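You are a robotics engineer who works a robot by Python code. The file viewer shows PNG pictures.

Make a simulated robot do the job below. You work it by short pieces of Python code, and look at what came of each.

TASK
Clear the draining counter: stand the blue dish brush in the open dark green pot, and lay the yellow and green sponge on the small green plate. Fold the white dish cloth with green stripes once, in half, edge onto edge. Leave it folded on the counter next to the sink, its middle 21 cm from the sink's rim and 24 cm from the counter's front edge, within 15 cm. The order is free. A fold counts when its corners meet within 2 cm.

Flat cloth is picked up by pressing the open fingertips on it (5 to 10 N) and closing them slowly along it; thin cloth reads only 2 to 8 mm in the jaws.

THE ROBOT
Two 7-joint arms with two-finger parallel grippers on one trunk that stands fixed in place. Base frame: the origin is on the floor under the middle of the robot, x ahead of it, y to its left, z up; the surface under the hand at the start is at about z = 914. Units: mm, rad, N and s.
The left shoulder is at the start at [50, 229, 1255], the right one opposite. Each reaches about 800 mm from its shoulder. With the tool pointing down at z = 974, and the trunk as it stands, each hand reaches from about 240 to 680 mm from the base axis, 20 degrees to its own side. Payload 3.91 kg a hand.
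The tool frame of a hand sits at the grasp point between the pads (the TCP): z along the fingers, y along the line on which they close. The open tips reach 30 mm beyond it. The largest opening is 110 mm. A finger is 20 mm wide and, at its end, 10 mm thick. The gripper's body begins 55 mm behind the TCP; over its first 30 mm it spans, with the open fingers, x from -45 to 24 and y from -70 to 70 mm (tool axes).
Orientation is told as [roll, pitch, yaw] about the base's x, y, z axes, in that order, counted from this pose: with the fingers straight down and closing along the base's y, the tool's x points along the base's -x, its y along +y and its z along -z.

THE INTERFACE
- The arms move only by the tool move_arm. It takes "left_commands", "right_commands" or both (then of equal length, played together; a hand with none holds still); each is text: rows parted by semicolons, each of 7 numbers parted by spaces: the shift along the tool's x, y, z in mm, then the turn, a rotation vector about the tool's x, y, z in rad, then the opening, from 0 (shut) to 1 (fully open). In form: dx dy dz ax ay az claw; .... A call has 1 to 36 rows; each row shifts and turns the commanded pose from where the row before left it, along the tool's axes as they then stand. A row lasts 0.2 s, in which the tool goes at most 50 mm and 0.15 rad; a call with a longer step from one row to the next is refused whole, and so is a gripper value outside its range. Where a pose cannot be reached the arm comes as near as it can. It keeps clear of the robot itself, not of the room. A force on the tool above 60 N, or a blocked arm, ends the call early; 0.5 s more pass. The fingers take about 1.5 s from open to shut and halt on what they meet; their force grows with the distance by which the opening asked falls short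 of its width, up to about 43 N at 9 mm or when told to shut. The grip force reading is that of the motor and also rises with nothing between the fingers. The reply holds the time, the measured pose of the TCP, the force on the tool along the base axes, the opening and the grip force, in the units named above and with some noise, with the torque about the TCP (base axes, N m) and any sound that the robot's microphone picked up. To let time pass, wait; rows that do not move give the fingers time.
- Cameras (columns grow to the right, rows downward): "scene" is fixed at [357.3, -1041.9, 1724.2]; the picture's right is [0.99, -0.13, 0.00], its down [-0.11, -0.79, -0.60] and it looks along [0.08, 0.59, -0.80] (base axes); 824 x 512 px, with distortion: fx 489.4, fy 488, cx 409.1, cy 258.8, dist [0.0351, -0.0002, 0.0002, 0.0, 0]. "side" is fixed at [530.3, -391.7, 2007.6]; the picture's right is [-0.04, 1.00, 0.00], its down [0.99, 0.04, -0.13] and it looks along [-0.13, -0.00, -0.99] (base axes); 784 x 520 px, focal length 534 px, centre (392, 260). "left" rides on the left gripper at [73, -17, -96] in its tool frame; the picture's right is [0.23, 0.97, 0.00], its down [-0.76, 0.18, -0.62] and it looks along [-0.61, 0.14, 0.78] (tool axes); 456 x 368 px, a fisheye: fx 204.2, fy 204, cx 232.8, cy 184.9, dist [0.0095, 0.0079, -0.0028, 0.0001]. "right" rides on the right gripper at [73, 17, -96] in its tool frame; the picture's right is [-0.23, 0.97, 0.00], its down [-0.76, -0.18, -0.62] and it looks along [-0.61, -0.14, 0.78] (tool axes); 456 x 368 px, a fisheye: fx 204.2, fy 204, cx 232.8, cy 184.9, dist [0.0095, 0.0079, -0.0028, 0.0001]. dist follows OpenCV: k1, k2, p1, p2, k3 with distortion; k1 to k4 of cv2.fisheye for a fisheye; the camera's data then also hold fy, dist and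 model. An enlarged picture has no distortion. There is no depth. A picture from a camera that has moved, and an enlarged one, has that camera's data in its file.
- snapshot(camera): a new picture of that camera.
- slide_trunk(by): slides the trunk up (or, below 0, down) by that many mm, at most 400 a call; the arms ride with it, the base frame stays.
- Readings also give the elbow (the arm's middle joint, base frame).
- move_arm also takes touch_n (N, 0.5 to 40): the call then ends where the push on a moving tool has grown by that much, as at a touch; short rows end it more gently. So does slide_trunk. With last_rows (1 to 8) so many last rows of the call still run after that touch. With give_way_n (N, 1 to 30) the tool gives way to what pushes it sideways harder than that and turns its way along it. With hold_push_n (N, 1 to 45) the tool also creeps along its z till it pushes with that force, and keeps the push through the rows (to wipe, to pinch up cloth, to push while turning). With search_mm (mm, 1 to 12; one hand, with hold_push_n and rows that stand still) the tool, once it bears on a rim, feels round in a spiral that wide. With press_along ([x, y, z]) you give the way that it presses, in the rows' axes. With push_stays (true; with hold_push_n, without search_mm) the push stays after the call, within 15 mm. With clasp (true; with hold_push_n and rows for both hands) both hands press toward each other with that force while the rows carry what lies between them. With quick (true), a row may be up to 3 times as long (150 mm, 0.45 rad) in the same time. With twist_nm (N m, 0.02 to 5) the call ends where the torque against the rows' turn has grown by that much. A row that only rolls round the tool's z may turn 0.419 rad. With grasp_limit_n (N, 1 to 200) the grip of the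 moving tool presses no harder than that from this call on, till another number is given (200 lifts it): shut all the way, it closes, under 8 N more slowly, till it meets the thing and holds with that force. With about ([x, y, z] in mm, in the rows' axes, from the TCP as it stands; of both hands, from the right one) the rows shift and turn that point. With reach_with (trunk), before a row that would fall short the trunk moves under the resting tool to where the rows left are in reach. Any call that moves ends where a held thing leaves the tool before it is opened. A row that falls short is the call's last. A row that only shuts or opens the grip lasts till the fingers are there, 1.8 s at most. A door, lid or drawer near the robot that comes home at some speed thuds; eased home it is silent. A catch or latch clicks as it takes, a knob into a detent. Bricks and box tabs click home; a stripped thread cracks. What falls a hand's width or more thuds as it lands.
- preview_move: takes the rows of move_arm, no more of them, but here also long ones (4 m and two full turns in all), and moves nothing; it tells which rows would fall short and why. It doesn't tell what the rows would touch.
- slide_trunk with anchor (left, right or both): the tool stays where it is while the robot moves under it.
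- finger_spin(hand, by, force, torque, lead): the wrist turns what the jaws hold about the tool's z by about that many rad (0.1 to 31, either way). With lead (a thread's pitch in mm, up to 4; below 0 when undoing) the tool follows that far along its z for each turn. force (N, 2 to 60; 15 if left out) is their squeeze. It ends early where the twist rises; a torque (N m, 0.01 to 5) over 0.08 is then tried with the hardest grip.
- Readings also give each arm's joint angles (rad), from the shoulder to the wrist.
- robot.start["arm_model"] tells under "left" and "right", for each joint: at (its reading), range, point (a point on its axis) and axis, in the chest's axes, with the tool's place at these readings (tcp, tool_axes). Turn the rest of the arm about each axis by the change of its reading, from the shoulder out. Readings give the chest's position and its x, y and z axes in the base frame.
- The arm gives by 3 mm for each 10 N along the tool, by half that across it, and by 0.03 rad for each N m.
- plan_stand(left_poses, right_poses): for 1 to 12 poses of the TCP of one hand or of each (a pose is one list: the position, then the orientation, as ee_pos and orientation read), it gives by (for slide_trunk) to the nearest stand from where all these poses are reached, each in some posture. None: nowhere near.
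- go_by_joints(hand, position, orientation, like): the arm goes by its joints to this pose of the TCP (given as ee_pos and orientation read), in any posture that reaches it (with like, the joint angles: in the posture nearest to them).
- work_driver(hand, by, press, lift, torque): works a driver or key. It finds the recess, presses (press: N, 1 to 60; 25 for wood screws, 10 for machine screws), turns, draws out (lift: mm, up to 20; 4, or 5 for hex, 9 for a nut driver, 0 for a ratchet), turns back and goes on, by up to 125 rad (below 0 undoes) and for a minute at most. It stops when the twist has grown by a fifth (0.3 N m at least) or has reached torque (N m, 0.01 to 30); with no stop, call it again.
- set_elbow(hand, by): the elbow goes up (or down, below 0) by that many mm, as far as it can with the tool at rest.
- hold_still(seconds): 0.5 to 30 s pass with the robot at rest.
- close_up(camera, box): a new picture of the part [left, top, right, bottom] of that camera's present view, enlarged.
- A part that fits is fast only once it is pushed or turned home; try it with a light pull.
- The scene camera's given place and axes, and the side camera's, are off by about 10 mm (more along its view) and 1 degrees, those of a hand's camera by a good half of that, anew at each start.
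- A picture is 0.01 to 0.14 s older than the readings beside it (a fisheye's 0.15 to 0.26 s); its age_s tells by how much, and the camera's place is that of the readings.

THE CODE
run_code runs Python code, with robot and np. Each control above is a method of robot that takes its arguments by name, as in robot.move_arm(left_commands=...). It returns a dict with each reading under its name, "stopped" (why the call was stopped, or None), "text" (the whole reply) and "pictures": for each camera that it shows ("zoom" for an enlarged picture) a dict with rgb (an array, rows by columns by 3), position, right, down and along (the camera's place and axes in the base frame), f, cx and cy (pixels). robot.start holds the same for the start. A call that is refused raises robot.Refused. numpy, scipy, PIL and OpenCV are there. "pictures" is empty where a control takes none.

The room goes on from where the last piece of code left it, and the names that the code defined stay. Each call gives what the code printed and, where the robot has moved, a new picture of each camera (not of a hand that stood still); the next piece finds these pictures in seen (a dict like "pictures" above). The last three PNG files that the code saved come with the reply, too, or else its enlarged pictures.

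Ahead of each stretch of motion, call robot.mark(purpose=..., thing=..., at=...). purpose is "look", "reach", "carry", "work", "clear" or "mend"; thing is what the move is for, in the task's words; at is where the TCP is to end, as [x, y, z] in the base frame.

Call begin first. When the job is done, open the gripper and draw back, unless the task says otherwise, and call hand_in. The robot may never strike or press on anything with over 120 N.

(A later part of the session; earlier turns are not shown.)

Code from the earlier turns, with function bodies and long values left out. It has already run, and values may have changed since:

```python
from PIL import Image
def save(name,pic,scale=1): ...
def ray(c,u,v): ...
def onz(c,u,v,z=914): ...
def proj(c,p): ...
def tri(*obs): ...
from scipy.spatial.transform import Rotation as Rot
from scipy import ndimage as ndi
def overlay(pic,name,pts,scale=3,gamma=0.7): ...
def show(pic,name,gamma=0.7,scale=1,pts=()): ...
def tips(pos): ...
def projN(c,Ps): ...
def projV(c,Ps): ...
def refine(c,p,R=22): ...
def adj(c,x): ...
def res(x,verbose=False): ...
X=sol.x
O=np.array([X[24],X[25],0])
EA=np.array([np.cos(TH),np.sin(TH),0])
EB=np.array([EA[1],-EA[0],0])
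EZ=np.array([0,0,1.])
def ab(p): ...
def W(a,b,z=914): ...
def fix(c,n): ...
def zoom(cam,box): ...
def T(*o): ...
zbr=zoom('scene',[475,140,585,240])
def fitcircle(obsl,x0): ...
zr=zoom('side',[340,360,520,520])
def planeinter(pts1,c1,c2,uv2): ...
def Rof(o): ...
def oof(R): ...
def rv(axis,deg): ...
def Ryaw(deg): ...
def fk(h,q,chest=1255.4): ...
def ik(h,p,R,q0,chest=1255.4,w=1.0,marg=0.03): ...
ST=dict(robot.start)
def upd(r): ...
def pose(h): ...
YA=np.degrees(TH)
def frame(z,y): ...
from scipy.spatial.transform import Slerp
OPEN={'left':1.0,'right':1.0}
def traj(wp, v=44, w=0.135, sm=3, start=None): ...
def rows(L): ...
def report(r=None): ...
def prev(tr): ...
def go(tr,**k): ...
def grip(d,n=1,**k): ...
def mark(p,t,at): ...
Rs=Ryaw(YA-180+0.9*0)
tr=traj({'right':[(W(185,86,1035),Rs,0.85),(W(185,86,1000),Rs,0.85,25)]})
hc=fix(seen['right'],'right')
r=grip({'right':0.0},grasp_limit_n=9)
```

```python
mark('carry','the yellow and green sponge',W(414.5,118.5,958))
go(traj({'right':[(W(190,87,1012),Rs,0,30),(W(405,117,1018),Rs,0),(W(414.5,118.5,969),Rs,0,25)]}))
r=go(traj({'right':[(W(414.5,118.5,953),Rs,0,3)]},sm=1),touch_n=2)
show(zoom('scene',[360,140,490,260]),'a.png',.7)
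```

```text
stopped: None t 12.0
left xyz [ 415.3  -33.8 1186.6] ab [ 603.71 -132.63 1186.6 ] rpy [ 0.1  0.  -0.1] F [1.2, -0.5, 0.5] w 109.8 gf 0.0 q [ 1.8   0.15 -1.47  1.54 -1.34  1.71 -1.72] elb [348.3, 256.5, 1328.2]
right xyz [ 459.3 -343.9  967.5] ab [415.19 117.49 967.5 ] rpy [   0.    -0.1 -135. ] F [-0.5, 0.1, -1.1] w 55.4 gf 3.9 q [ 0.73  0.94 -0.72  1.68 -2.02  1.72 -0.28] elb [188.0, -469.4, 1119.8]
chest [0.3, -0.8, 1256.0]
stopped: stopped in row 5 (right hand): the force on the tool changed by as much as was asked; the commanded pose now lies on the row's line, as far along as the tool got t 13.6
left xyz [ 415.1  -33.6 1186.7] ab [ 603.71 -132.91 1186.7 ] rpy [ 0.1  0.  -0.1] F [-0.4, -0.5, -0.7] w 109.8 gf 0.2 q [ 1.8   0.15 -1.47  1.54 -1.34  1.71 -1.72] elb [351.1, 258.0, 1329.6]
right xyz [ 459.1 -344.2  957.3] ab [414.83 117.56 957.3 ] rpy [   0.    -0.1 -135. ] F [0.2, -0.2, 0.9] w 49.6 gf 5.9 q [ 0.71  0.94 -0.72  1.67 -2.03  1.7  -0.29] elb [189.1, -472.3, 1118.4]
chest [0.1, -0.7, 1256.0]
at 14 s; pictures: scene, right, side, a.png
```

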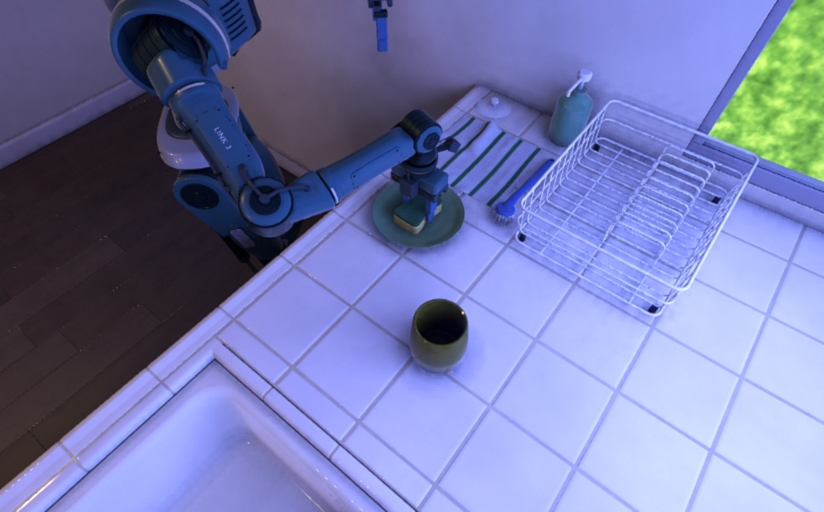

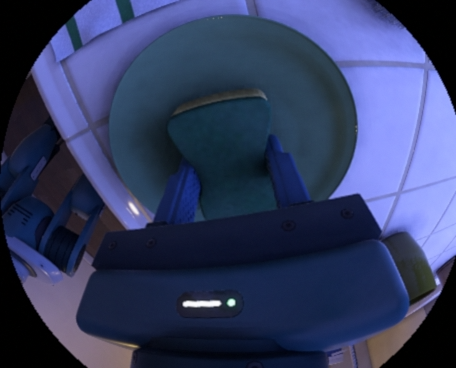

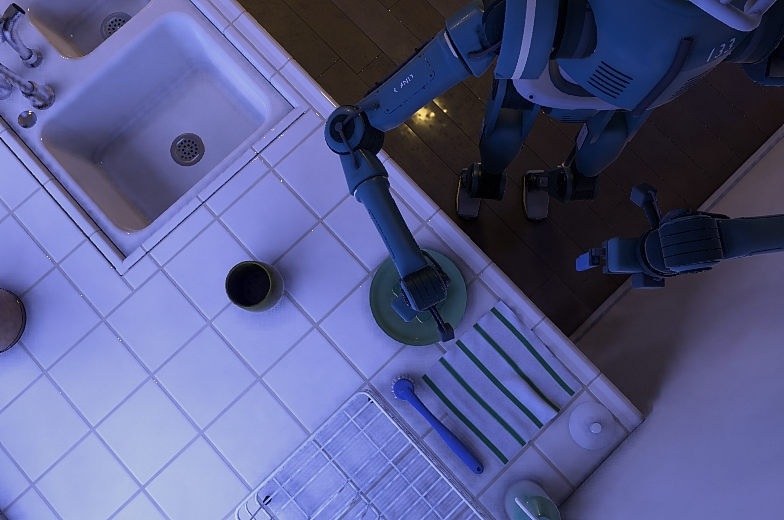

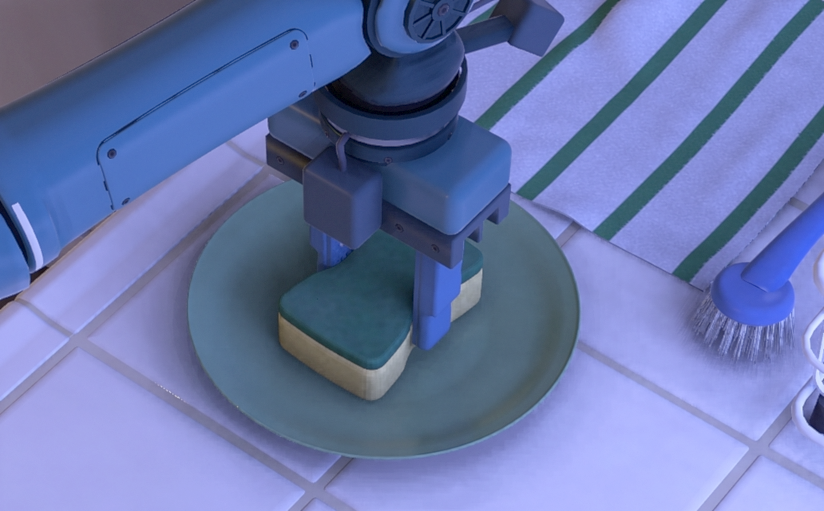

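```python
def mask_blue(c):
    a=c['rgb'].astype(float);return (a[...,2]>1.9*a[...,1])&(a[...,2]>2.6*a[...,0])
m1=mask_blue(zr);m2=mask_blue(zbr)
Image.fromarray(np.hstack([m1[:512],m2[:512]]).astype(np.uint8)*255).save('a.png')
def inm(c,m,Ps):
    uv=projV(c,Ps);return ndi.map_coordinates(m.astype(float),[uv[...,1],uv[...,0]],order=1)>.5
for a in range(560,750,15):
    B,Zz=np.meshgrid(np.arange(245,285,.5),np.arange(914,975,.5))
    Ps=O+a*EA+B[...,None]*EB+Zz[...,None]*EZ
    k=inm(zr,m1,Ps)&inm(zbr,m2,Ps)
    if k.any(): print(a,'b',B[k].mean().round(1),'z',Zz[k].mean().round(1),B[k].min(),B[k].max(),Zz[k].min(),Zz[k].max())
```

```text
Traceback (most recent call last):
  File "code14", line 5, in <module>
    Image.fromarray(np.hstack([m1[:512],m2[:512]]).astype(np.uint8)*255).save('a.png')
                    ~~~~~~~~~^^^^^^^^^^^^^^^^^^^^^
ValueError: all the input array dimensions except for the concatenation axis must match exactly, but along dimension 0, the array at index 0 has size 512 and the array at index 1 has size 511
at 14 s; pictures: none, as the robot has not moved
```

```python
Image.fromarray(np.hstack([m1[:510],m2[:510]]).astype(np.uint8)*255).save('a.png')
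def inm(c,m,Ps):
    uv=projV(c,Ps);return ndi.map_coordinates(m.astype(float),[uv[...,1],uv[...,0]],order=1)>.5
for a in range(560,750,15):
    B,Zz=np.meshgrid(np.arange(245,285,.5),np.arange(914,975,.5))
    Ps=O+a*EA+B[...,None]*EB+Zz[...,None]*EZ
    k=inm(zr,m1,Ps)&inm(zbr,m2,Ps)
    if k.any(): print(a,'b',B[k].mean().round(1),'z',Zz[k].mean().round(1),B[k].min(),B[k].max(),Zz[k].min(),Zz[k].max())
```

```text
560 b 266.4 z 940.5 257.0 276.5 914.0 974.5
575 b 265.7 z 942.8 257.5 274.0 914.0 974.5
590 b 265.7 z 942.3 258.0 273.5 914.0 974.5
605 b 266.0 z 941.9 258.0 273.5 914.0 974.5
620 b 266.3 z 940.8 257.0 274.5 914.0 974.5
635 b 266.7 z 939.7 256.5 276.0 914.0 974.5
650 b 266.9 z 938.9 255.5 276.5 914.0 974.5
665 b 267.0 z 938.4 254.5 277.0 914.0 974.5
680 b 267.1 z 937.6 254.0 277.5 914.0 974.5
695 b 267.0 z 936.1 254.0 277.0 914.0 969.5
710 b 266.8 z 933.4 253.5 277.0 914.0 959.5
725 b 266.1 z 929.1 254.5 276.5 914.0 947.0
740 b 264.6 z 923.1 254.5 274.0 914.0 933.5
at 14 s; pictures: a.png
```

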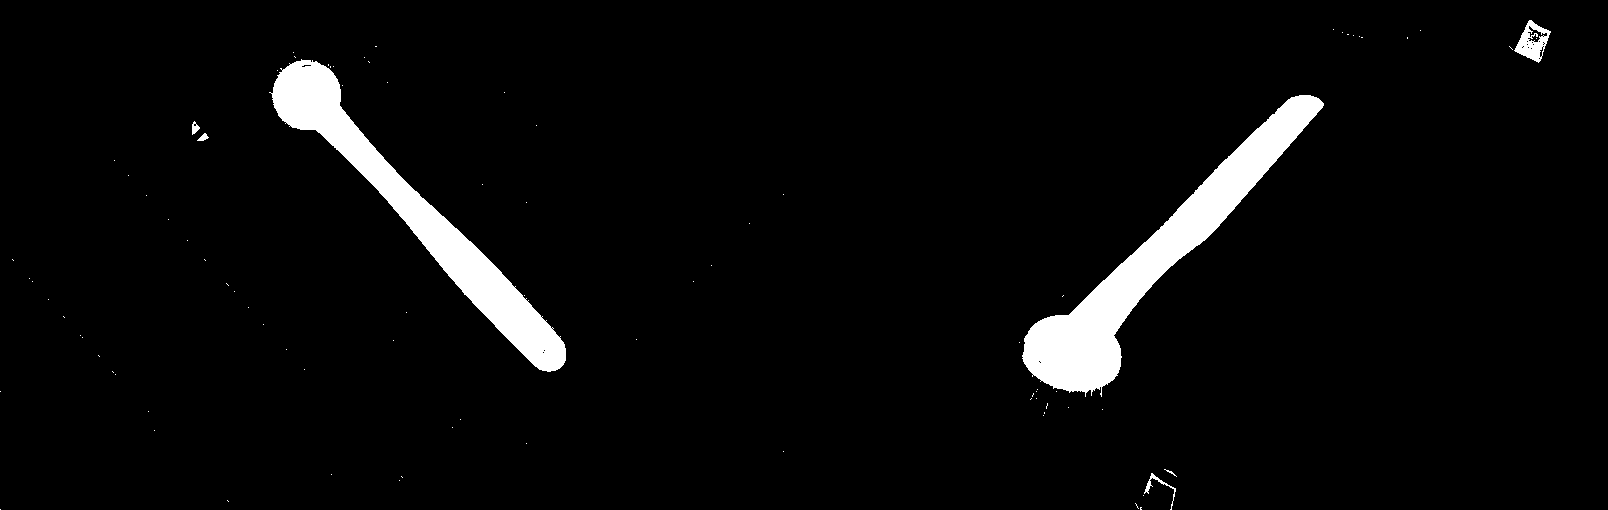

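```python
def Rbr(th,ph): return rv(EA,ph*np.sign(np.cross(EA,-EZ)@EB))@frame(-EZ*np.cos(np.radians(th))+EA*np.sin(np.radians(th)),EB)
for a in range(560,750,20):
    zs_=np.arange(914,975,.5);dd=[]
    for z in zs_:
        B=np.arange(235,295,.25);Ps=O+a*EA+B[:,None]*EB+z*EZ
        k1=inm(zr,m1,Ps);k2=inm(zbr,m2,Ps);dd.append((B[k1].mean()-B[k2].mean(),B[k1].mean()) if k1.any() and k2.any() else (99,0))
    dd=np.array(dd);i=np.argmin(abs(dd[:,0]));print(a,zs_[i],dd[i])
G=W(594,265.7,943);END=W(750,266.3,922);Rg=Rbr(20,23);pg=G-17*Rg[:,2]
qg,e=ik('right',pg,Rg,np.array(ST['right_joint angles']));print(qg,e,fk('right',qg)[2][3:6])
u=(END-G);Lb=np.linalg.norm(u);u/=Lb;n_=-EZ-u*(-EZ@u);n_/=np.linalg.norm(n_)
Bf=np.array([u,n_,np.cross(u,n_)]).T   # brush frame: to the end, bristle side
POT=np.array([451.7,-666.3,925.])
def potpose(az,lean,endp):
    d=np.array([np.cos(np.radians(az)),np.sin(np.radians(az)),0]);l=np.radians(lean)
    uu=-(EZ*np.cos(l)+d*np.sin(l));nn=d*np.cos(l)-EZ*np.sin(l)
    Q=np.array([uu,nn,np.cross(uu,nn)]).T@Bf.T
    return endp+Q@(pg-END),Q@Rg
for az in(-160,-140,-120,-100,-80,-60,-40):
    p,R=potpose(az,10,POT);q,e=ik('right',p,R,qg);p2,R2=potpose(az,0,POT+[0,0,125]);q2,e2=ik('right',p2,R2,qg)
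    print(az,round(np.degrees(Rot.from_matrix(Rg.T@R).magnitude())),p,R[:,2],q,round(e,1),fk('right',q)[2][3],'|',q2,round(e2,1))
```

```text
560 947.0 [  0.   265.88]
580 945.5 [  0.12 265.88]
600 942.0 [  0.   265.88]
620 937.0 [  0.12 266.  ]
640 934.5 [  0.12 266.  ]
660 934.0 [  0.   265.88]
680 932.5 [  0.   265.88]
700 931.0 [  0.   265.88]
720 929.0 [  0.24 265.87]
740 927.0 [  0.   265.75]
[ 1.02  0.53 -0.85  0.95 -2.34  1.1  -0.59] 0.011212656869107647 [[ 291.02 -373.01 1122.52]
 [ 388.58 -366.28 1114.45]
 [ 586.72 -318.41 1122.07]]
-160 76 [ 435.39 -665.62 1090.04] [-0.55 -0.59 -0.59] [ 1.32  0.89 -1.2   0.66 -2.68  1.95 -1.11] 0.0 [ 255.25 -457.92 1211.2 ] | [ 1.66  0.59 -1.62  0.13 -2.66  1.89 -1.43] 5.1
-140 72 [ 436.14 -671.24 1090.04] [-0.32 -0.74 -0.59] [ 1.19  1.1  -1.14  1.1  -2.67  1.86 -1.21] 0.0 [ 197.35 -497.77 1205.07] | [ 1.78  0.99 -1.78  1.   -2.52  1.98 -1.33] 0.0
-120 74 [ 438.77 -676.26 1090.04] [-0.04 -0.81 -0.59] [ 1.05  1.28 -1.06  1.37 -2.65  1.65 -1.34] 0.0 [ 146.47 -520.94 1211.21] | [ 1.36  1.2  -1.13  1.4  -2.83  1.91 -1.6 ] 0.0
-100 79 [ 442.95 -680.08 1090.04] [ 0.24 -0.77 -0.59] [ 0.92  1.45 -1.01  1.54 -2.58  1.34 -1.49] 0.0 [  99.03 -534.77 1231.21] | [ 1.15  1.41 -0.94  1.65 -2.72  1.64 -1.72] 0.0
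-80 89 [ 448.2  -682.24 1090.04] [ 0.49 -0.65 -0.59] [ 0.83  1.61 -1.02  1.6  -2.48  0.94 -1.67] 0.0 [  61.46 -539.39 1258.96] | [ 0.96  1.65 -0.85  1.78 -2.53  1.23 -1.82] 0.0
-60 100 [ 453.86 -682.48 1090.04] [ 0.68 -0.44 -0.59] [ 0.76  1.7  -1.03  1.55 -2.21  0.53 -2.06] 0.0 [  41.09 -538.54 1279.69] | [ 0.87  1.86 -0.9   1.77 -2.26  0.71 -2.06] 0.0
-40 114 [ 459.26 -680.77 1090.04] [ 0.79 -0.18 -0.59] [ 1.42  1.69 -1.62  1.44 -1.56  0.44 -2.97] 9.6 [  31.99 -539.09 1257.06] | [ 1.24  1.86 -1.2   1.62 -1.58  0.53 -2.97] 0.3
at 14 s; pictures: none, as the robot has not moved
```

```python
p,R=pose('right')
mark('clear','the yellow and green sponge',p+[0,0,50])
grip({'right':0.76})
G=W(594,265.9,943);pg=G-17*Rg[:,2]
tr=traj({'right':[(p+[0,0,58],Rs,0.76,28),(pg-85*Rg[:,2],Rg,0.40),(pg-55*Rg[:,2],Rg,0.36,20)]})
prev(tr)
mark('reach','the blue dish brush',pg)
go(tr)
def snap(h): return fix(robot.snapshot(camera=h)['pictures'][h],h)
hc=snap('right')
overlay(hc,'a.png',[('',W(a,265.9,z)) for a,z in[(560,947),(580,945.5),(594,943),(620,937),(660,934),(700,931),(740,927)]]+[((i,j),W(i*X[27],j*X[27],914.5)) for i in range(3,6) for j in range(1,3)],2.5)
show(zoom('scene',[420,90,600,250]),'b.png',.7)
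```

```text
stopped: None t 14.3
left xyz [ 415.2  -33.7 1186.7] ab [ 603.71 -132.77 1186.7 ] rpy [ 0.1  0.  -0.1] F [1.0, -0.8, -0.1] w 109.8 gf 0.1 q [ 1.81  0.15 -1.47  1.54 -1.34  1.71 -1.72] elb [349.2, 258.1, 1325.7]
right xyz [ 459.  -344.2  957.2] ab [414.76 117.49 957.2 ] rpy [   0.    -0.1 -135. ] F [0.2, -0.3, 0.1] w 83.6 gf 0.1 q [ 0.71  0.94 -0.72  1.67 -2.03  1.7  -0.29] elb [189.1, -472.3, 1118.4]
chest [0.3, -0.8, 1256.0]
11 rows: every row is in reach
stopped: None t 17.0
left xyz [ 415.2  -33.8 1186.6] ab [ 603.63 -132.7  1186.6 ] rpy [ 0.1  0.  -0.1] F [0.2, 0.3, 0.8] w 109.8 gf 0.2 q [ 1.8   0.15 -1.47  1.54 -1.34  1.71 -1.72] elb [349.2, 258.1, 1325.7]
right xyz [ 654.1 -321.2 1006.4] ab [ 568.81  239.4  1006.4 ] rpy [  24.2   18.3 -126.7] F [-0.4, 0.3, -0.4] w 55.4 gf 0.0 q [ 0.99  0.64 -0.79  1.21 -2.33  1.26 -0.51] elb [273.9, -403.1, 1128.2]
chest [0.3, -0.8, 1256.1]
at 18 s; pictures: scene, right, side, a.png, b.png
```

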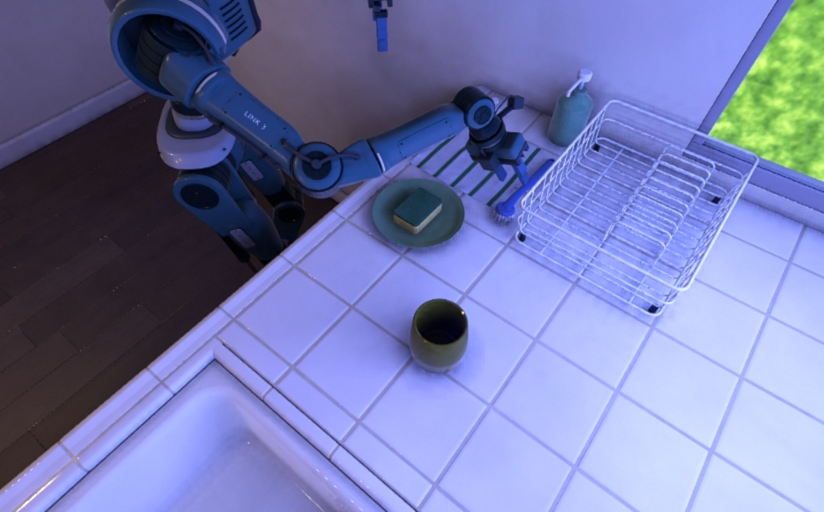

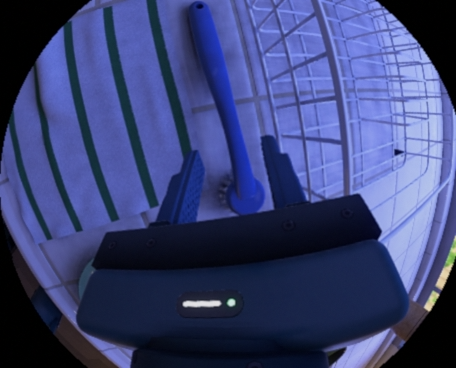

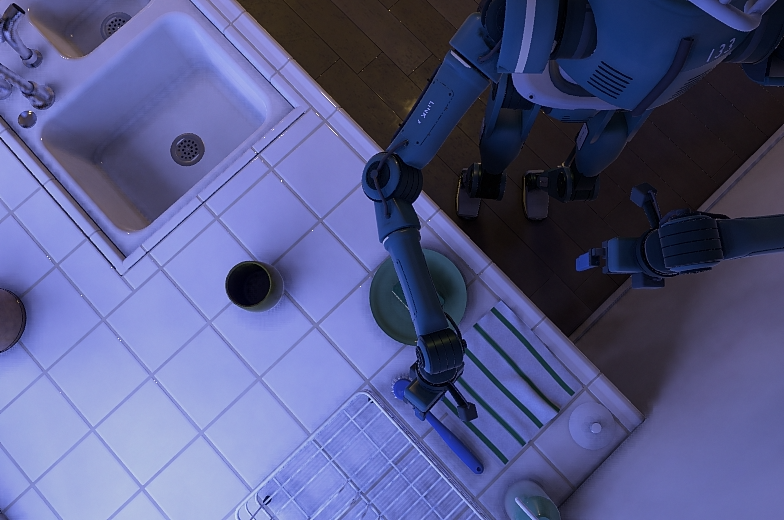

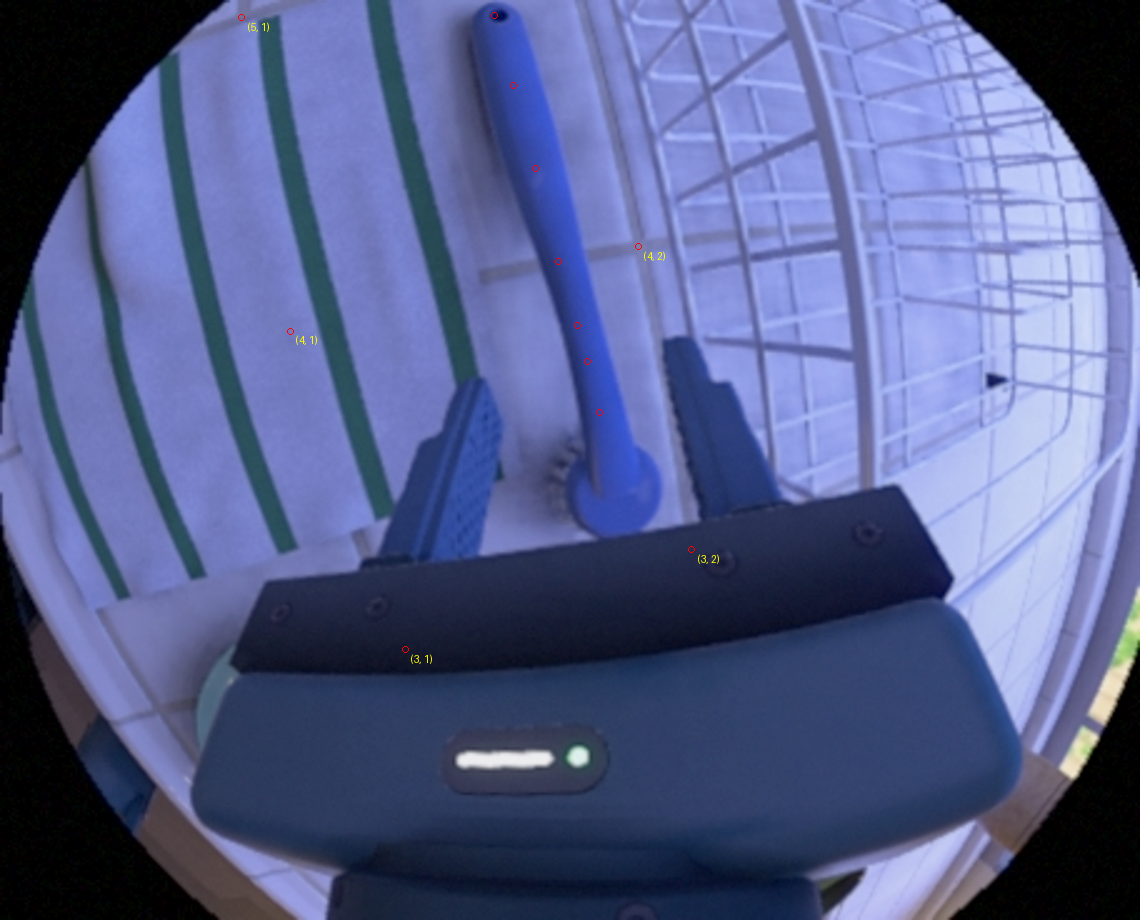

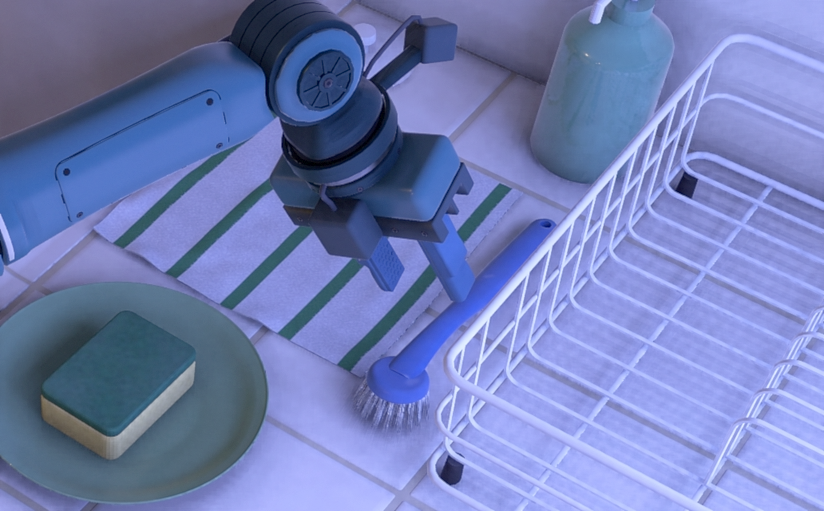

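```python
OPEN['right']=0.34
r=go(traj({'right':[(pg-22*Rg[:,2],Rg,0.34,10)]},sm=1),grasp_limit_n=30)
print(r['text'])
show(zoom('scene',[450,110,590,240]),'b.png',.7)
```

```text
stopped: None t 19.1
left xyz [ 415.3  -33.7 1186.6] ab [ 603.78 -132.7  1186.6 ] rpy [ 0.1  0.  -0.1] F [0.0, -0.2, 0.0] w 109.8 gf 0.0 q [ 1.81  0.15 -1.47  1.54 -1.34  1.71 -1.72] elb [349.2, 258.1, 1325.7]
right xyz [ 672.  -322.4  977.4] ab [580.6  252.92 977.4 ] rpy [  24.2   18.5 -126.6] F [0.2, -0.1, 0.1] w 37.4 gf 0.0 q [ 1.    0.57 -0.81  1.05 -2.35  1.17 -0.56] elb [283.2, -383.2, 1124.4]
chest [0.3, -0.8, 1256.1]
t: 19.1
left_ee_pos: [415.3, -33.7, 1186.6]
left_orientation: [0.001, 0.0, -0.001]
left_force: [0.0, -0.2, 0.0]
left_torque: [0.0, 0.0, 0.0]
left_width: 109.8
left_grasp_force: 0.0
left_joint angles: [1.806, 0.152, -1.47, 1.541, -1.34, 1.712, -1.724]
left_elbow: [349.2, 258.1, 1325.7]
right_ee_pos: [672.0, -322.4, 977.4]
right_orientation: [0.422, 0.323, -2.21]
right_force: [0.2, -0.1, 0.1]
right_torque: [0.03, -0.02, 0.0]
right_width: 37.4
right_grasp_force: 0.0
right_joint angles: [1.004, 0.569, -0.815, 1.054, -2.347, 1.166, -0.565]
right_elbow: [283.2, -383.2, 1124.4]
right joints allow a turn about the tool's z of: [3.84, -2.618]
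trunk travel left (down, up): [-476.0, 27.0]
chest position: [0.3, -0.8, 1256.1]
chest axes: [[1.0, 0.0, 0.0], [0.0, 1.0, 0.0], [0.0, 0.0, 1.0]]
at 19 s; pictures: scene, right, side, b.png
```

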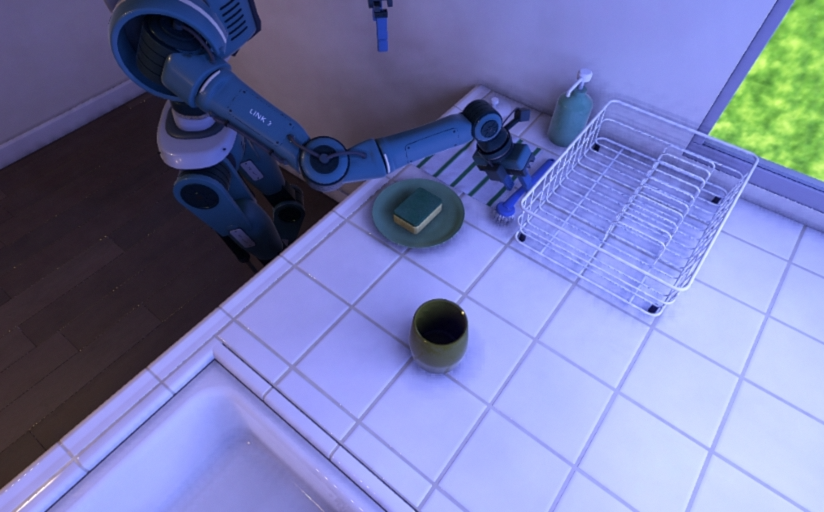

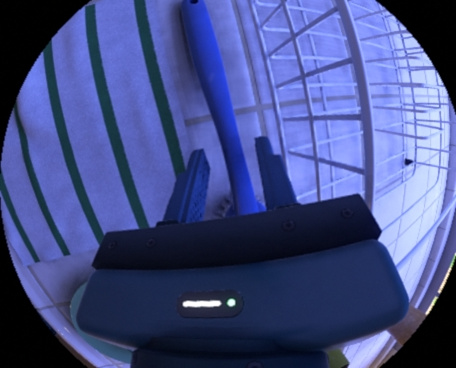

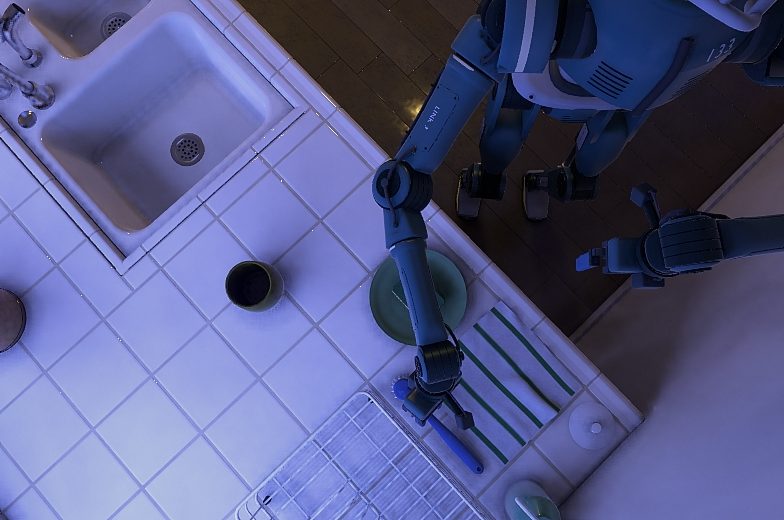

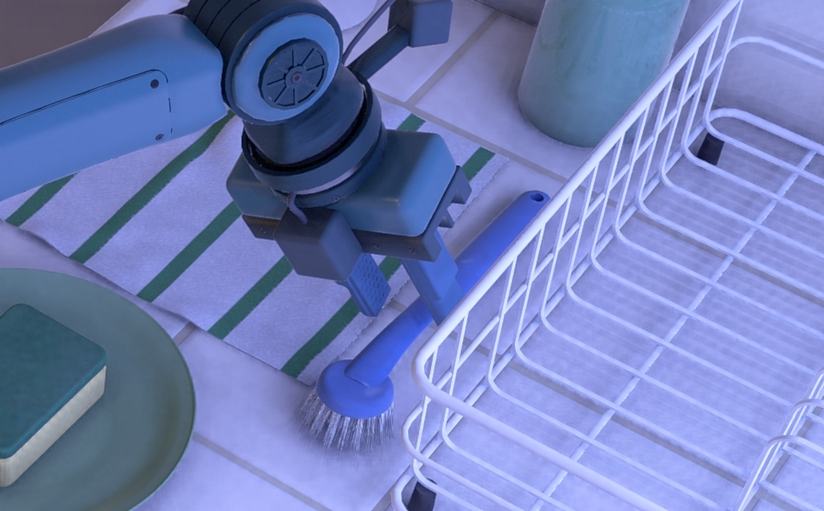

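```python
r=go(traj({'right':[(pg,Rg,0.34,5)]},sm=1),touch_n=3)
if r['stopped'] is None:
    grip({'right':0.0})
show(zoom('scene',[450,110,590,240]),'b.png',.7)
```

```text
stopped: None t 20.8
left xyz [ 415.2  -33.8 1186.6] ab [ 603.63 -132.7  1186.6 ] rpy [ 0.1  0.  -0.1] F [0.0, 0.1, -0.2] w 109.8 gf 0.1 q [ 1.8   0.15 -1.47  1.54 -1.34  1.71 -1.72] elb [349.2, 258.1, 1325.7]
right xyz [ 681.  -321.4  955.5] ab [587.66 258.59 955.5 ] rpy [  24.5   18.1 -127. ] F [-0.9, 0.5, 1.0] w 37.4 gf 0.0 q [ 1.01  0.52 -0.83  0.95 -2.36  1.11 -0.59] elb [292.1, -371.3, 1120.6]
chest [0.3, -0.9, 1256.1]
stopped: None t 22.5
left xyz [ 415.2  -33.7 1186.6] ab [ 603.71 -132.77 1186.6 ] rpy [ 0.1  0.  -0.1] F [-1.0, -0.2, -0.4] w 109.8 gf 0.1 q [ 1.8   0.15 -1.47  1.54 -1.34  1.71 -1.72] elb [351.6, 257.8, 1330.9]
right xyz [ 681.  -321.5  955.9] ab [587.59 258.66 955.9 ] rpy [  24.5   18.  -127.1] F [0.4, -0.1, 1.3] w 16.3 gf 25.8 q [ 1.01  0.52 -0.83  0.95 -2.36  1.11 -0.59] elb [292.1, -371.3, 1120.6]
chest [0.3, -0.8, 1256.0]
at 23 s; pictures: scene, right, side, b.png
```

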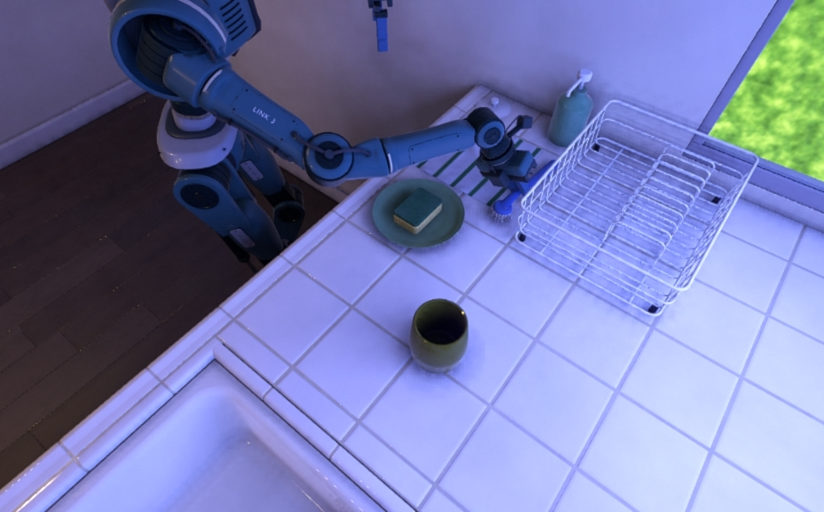

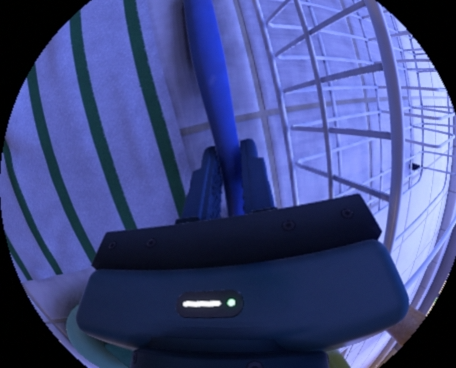

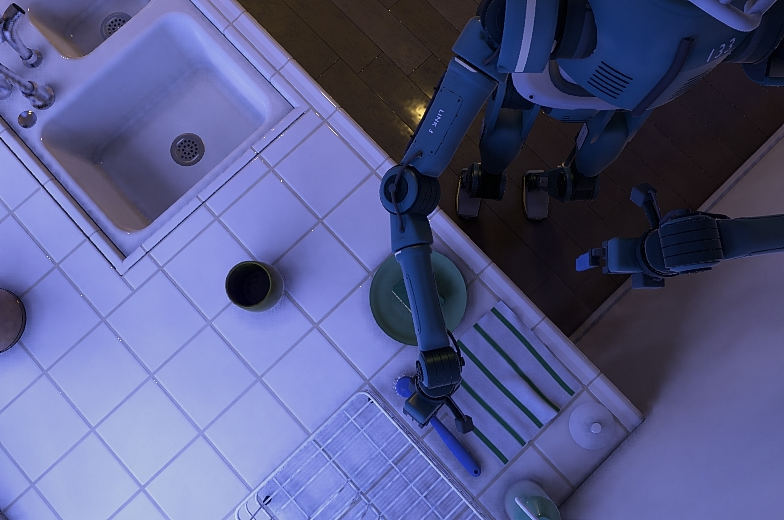

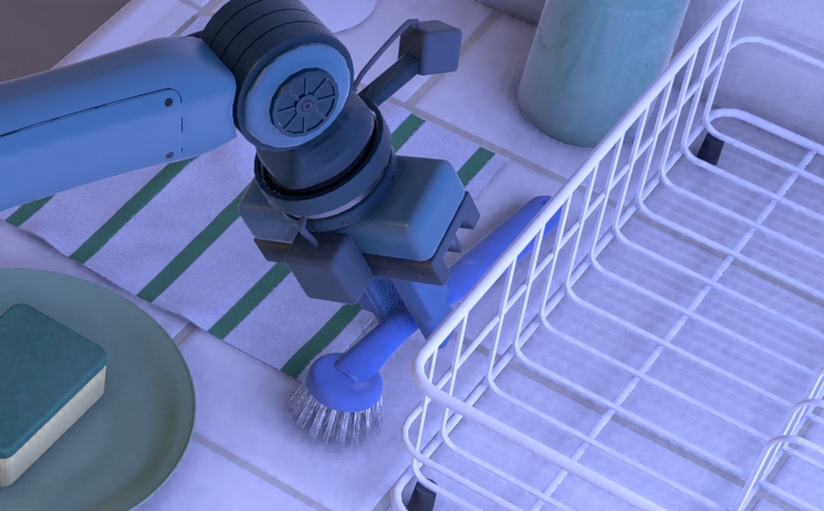

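```python
pG,RG=pose('right')
END=W(750,273,922);G=W(594,265.5,943)
u=(END-G);u/=np.linalg.norm(u);n_=-EZ-u*(-EZ@u);n_/=np.linalg.norm(n_);Bf=np.array([u,n_,np.cross(u,n_)]).T
pg,Rg=pG,RG;end_t=RG.T@(END-pG)
p2,R2=potpose(-110,3,POT+[0,0,122])
Rm=Slerp([0,1],Rot.from_matrix([RG,R2]))(0.5).as_matrix()
tr=traj({'right':[(pG+110*EZ-25*EB-15*EA,RG,0,32),(W(400,235,1185),Rm,0),(p2,R2,0)]})
for p,R,_ in tr['right']:print(ab(p),ab(p+R@end_t))
prev(tr)
mark('carry','the blue dish brush',potpose(-110,10,POT)[0])
go(tr)
zb1=zoom('scene',[370,170,530,380]);zb2=zoom('side',[150,200,340,350])
p,R=pose('right');pts=[('end',p+R@end_t),('pot',POT+[0,0,98])]
show(zb1,'a.png',.7,1.6,pts);show(zb2,'b.png',.7,1.3,pts)
```

```text
[587.59 258.66 955.9 ] [750. 273. 922.]
[586.86 257.45 961.25] [749.27 271.78 927.35]
[584.84 254.07 976.11] [747.24 268.41 942.21]
[ 581.51  248.53 1000.48] [743.92 262.87 966.58]
[ 576.9   241.92 1030.02] [739.24 256.16 995.71]
[ 565.48  237.1  1057.41] [ 726.7   249.97 1017.74]
[ 545.49  234.51 1082.09] [ 703.65  244.61 1030.95]
[ 517.19  234.09 1104.13] [ 668.99  240.44 1035.97]
[ 486.38  234.33 1125.39] [ 628.9   237.23 1039.31]
[ 455.57  234.57 1146.65] [ 586.59  234.81 1043.86]
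[ 424.08  236.36 1166.41] [ 541.56  234.79 1048.41]
[ 390.24  243.4  1181.11] [ 492.48  240.87 1049.69]
[ 353.99  255.83 1190.61] [ 439.55  253.22 1047.76]
[ 315.83  272.59 1195.94] [ 383.53  270.74 1043.81]
[ 277.49  289.71 1200.92] [ 326.41  289.47 1041.74]
[ 239.16  306.82 1205.9 ] [ 268.66  309.01 1042.02]
[ 207.73  320.86 1209.98] [ 221.04  325.61 1044.06]
[ 188.57  329.42 1212.47] [ 191.98  335.98 1046.11]
[ 181.67  332.5  1213.37] [ 181.53  339.76 1047.  ]
18 rows: every row is in reach
stopped: None t 26.5
left xyz [ 415.4  -33.8 1186.6] ab [ 603.78 -132.56 1186.6 ] rpy [ 0.1  0.  -0.1] F [1.3, -0.2, -0.3] w 109.8 gf 0.0 q [ 1.81  0.15 -1.47  1.54 -1.34  1.71 -1.72] elb [348.9, 254.1, 1330.1]
right xyz [ 447.9 -661.3 1212.8] ab [ 182.38  333.53 1212.8 ] rpy [  3.8 -59.5 -90.1] F [0.5, 0.7, -0.1] w 16.3 gf 25.2 q [ 1.53  1.34 -1.35  1.5  -2.65  1.73 -1.64] elb [142.2, -527.2, 1255.7]
chest [0.4, -0.9, 1255.6]
at 27 s; pictures: scene, right, side, a.png, b.png
```

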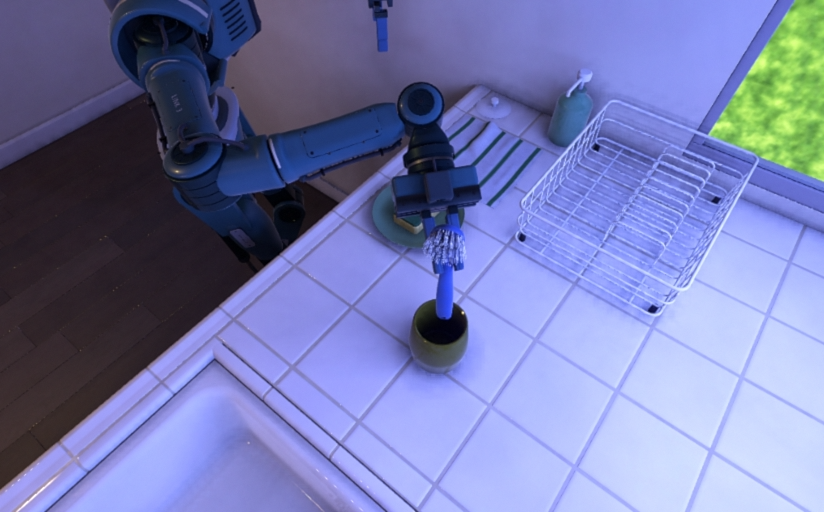

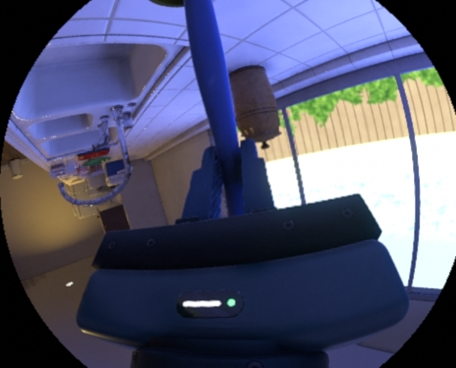

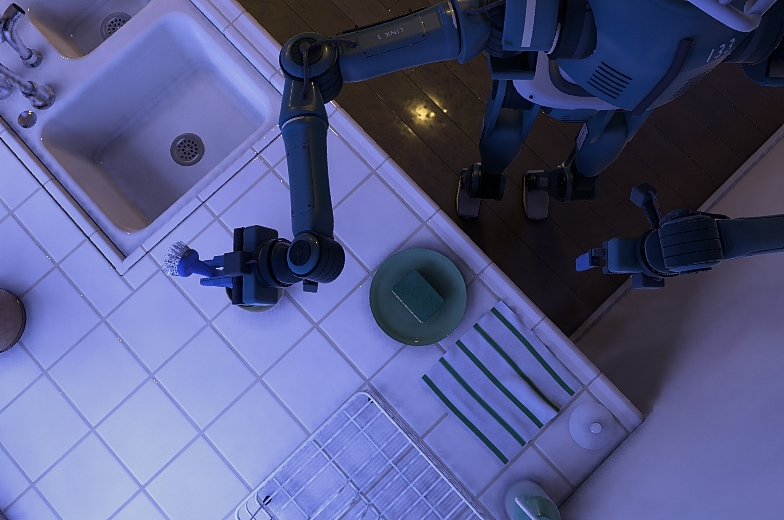

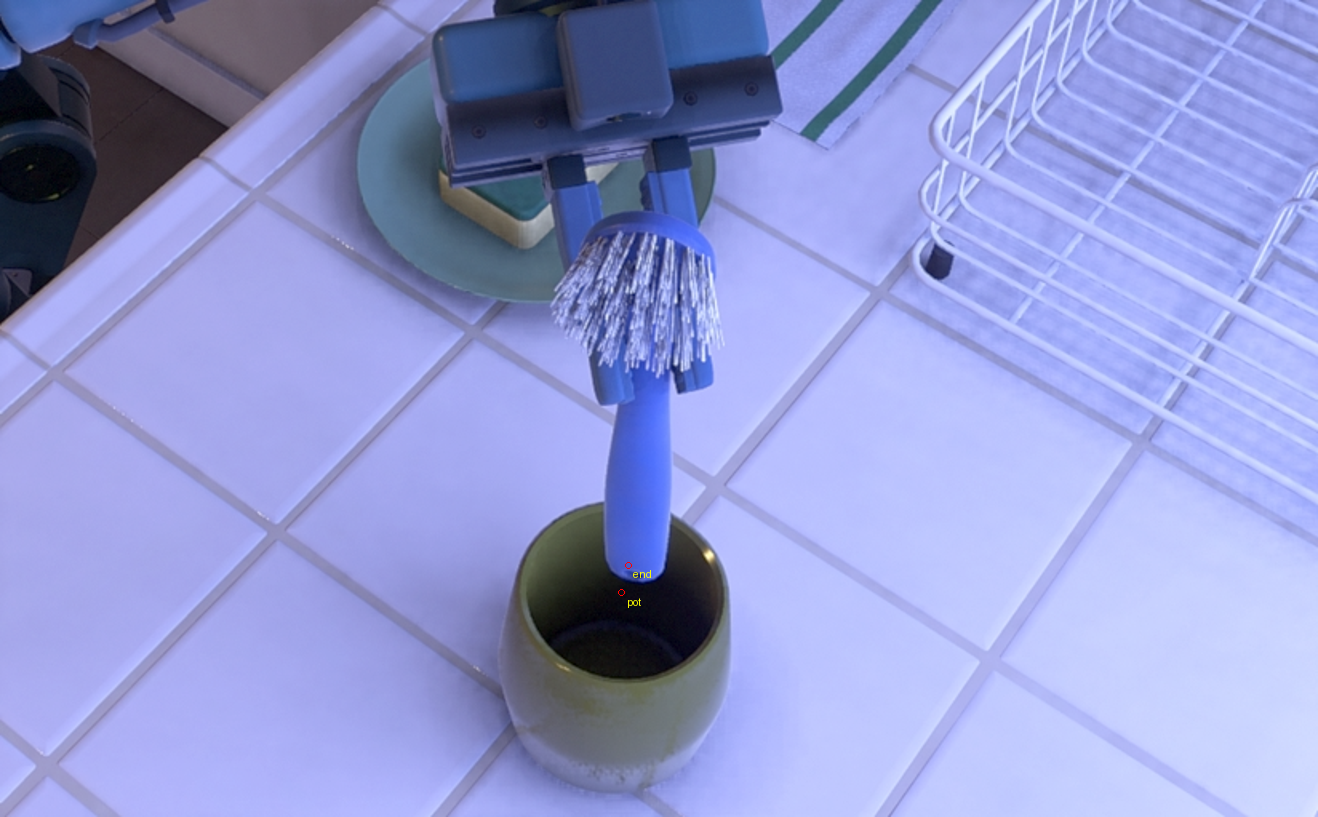

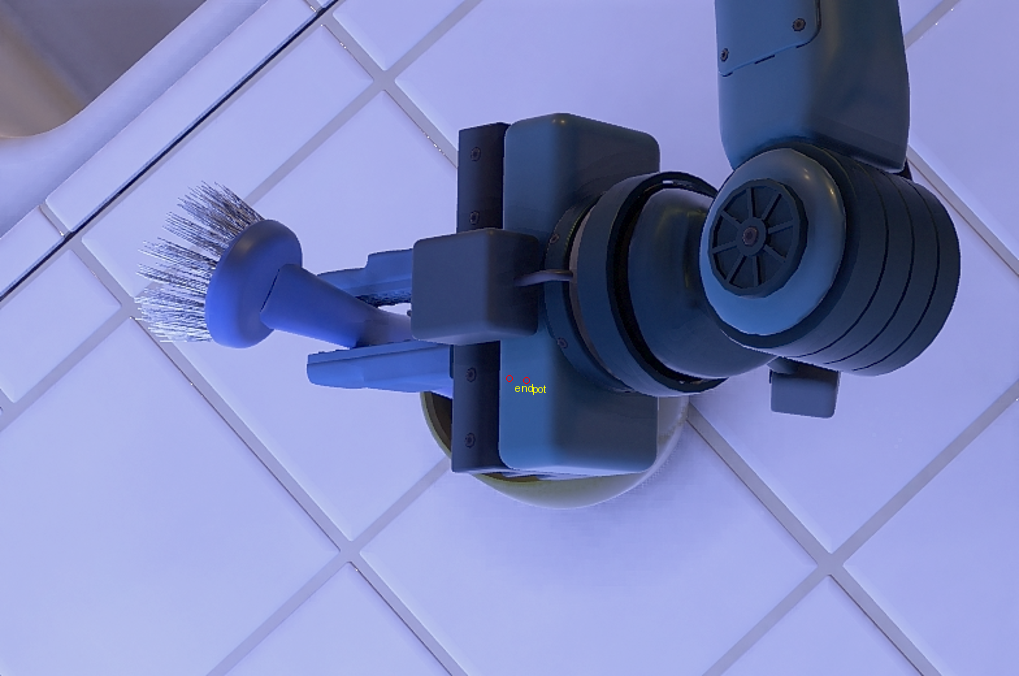

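```python
p,R=pose('right')
endw=p+R@end_t+np.array([4,-1,-1.]);end_t=R.T@(endw-p)
END=pG+RG@end_t;u=(END-G);u/=np.linalg.norm(u);n_=-EZ-u*(-EZ@u);n_/=np.linalg.norm(n_);Bf=np.array([u,n_,np.cross(u,n_)]).T
d=np.array([np.cos(np.radians(-110)),np.sin(np.radians(-110)),0])
p3,R3=potpose(-110,12,POT+9*d+[0,0,12])
print('camera',p3+R3@[73,17,-96])
go(traj({'right':[(p3,R3,0,24)]},sm=2))
r=go(traj({'right':[(p3-[0,0,24],R3,0,3)]},sm=1),touch_n=2)
zb1=zoom('scene',[370,200,530,380]);zb2=zoom('side',[150,200,340,350])
p,R=pose('right');print(p+R@end_t)
show(zb1,'a.png',.7,1.4);show(zb2,'b.png',.7,1.3)
```

```text
camera [ 444.58 -573.05 1108.35]
stopped: None t 28.3
left xyz [ 415.4  -33.8 1186.5] ab [ 603.78 -132.56 1186.5 ] rpy [ 0.1  0.  -0.1] F [-0.2, -0.5, 0.0] w 109.8 gf 0.0 q [ 1.81  0.15 -1.47  1.54 -1.34  1.71 -1.72] elb [348.9, 254.1, 1330.1]
right xyz [ 435.1 -693.5 1101.8] ab [ 150.54  347.21 1101.8 ] rpy [  6.4 -50.3 -91.5] F [-0.3, 0.4, -1.1] w 16.3 gf 25.4 q [ 1.33  1.41 -1.4   1.42 -2.48  1.45 -1.5 ] elb [117.5, -532.1, 1242.4]
chest [0.5, -0.9, 1255.6]
stopped: stopped in row 8 (right hand): the force on the tool changed by as much as was asked; the commanded pose now lies on the row's line, as far along as the tool got t 30.4
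left xyz [ 415.4  -33.7 1186.6] ab [ 603.85 -132.63 1186.6 ] rpy [ 0.1  0.  -0.1] F [-0.1, 0.0, 0.5] w 109.8 gf 0.0 q [ 1.81  0.15 -1.47  1.54 -1.34  1.71 -1.72] elb [348.9, 254.1, 1330.1]
right xyz [ 435.5 -693.5 1087.6] ab [ 150.83  347.49 1087.6 ] rpy [  6.4 -50.6 -91.6] F [0.9, 0.9, -1.1] w 16.3 gf 25.6 q [ 1.3   1.4  -1.41  1.42 -2.49  1.42 -1.46] elb [120.3, -531.9, 1241.6]
chest [0.4, -0.8, 1255.6]
[ 449.25 -674.04  921.57]
at 30 s; pictures: scene, right, side, a.png, b.png
```

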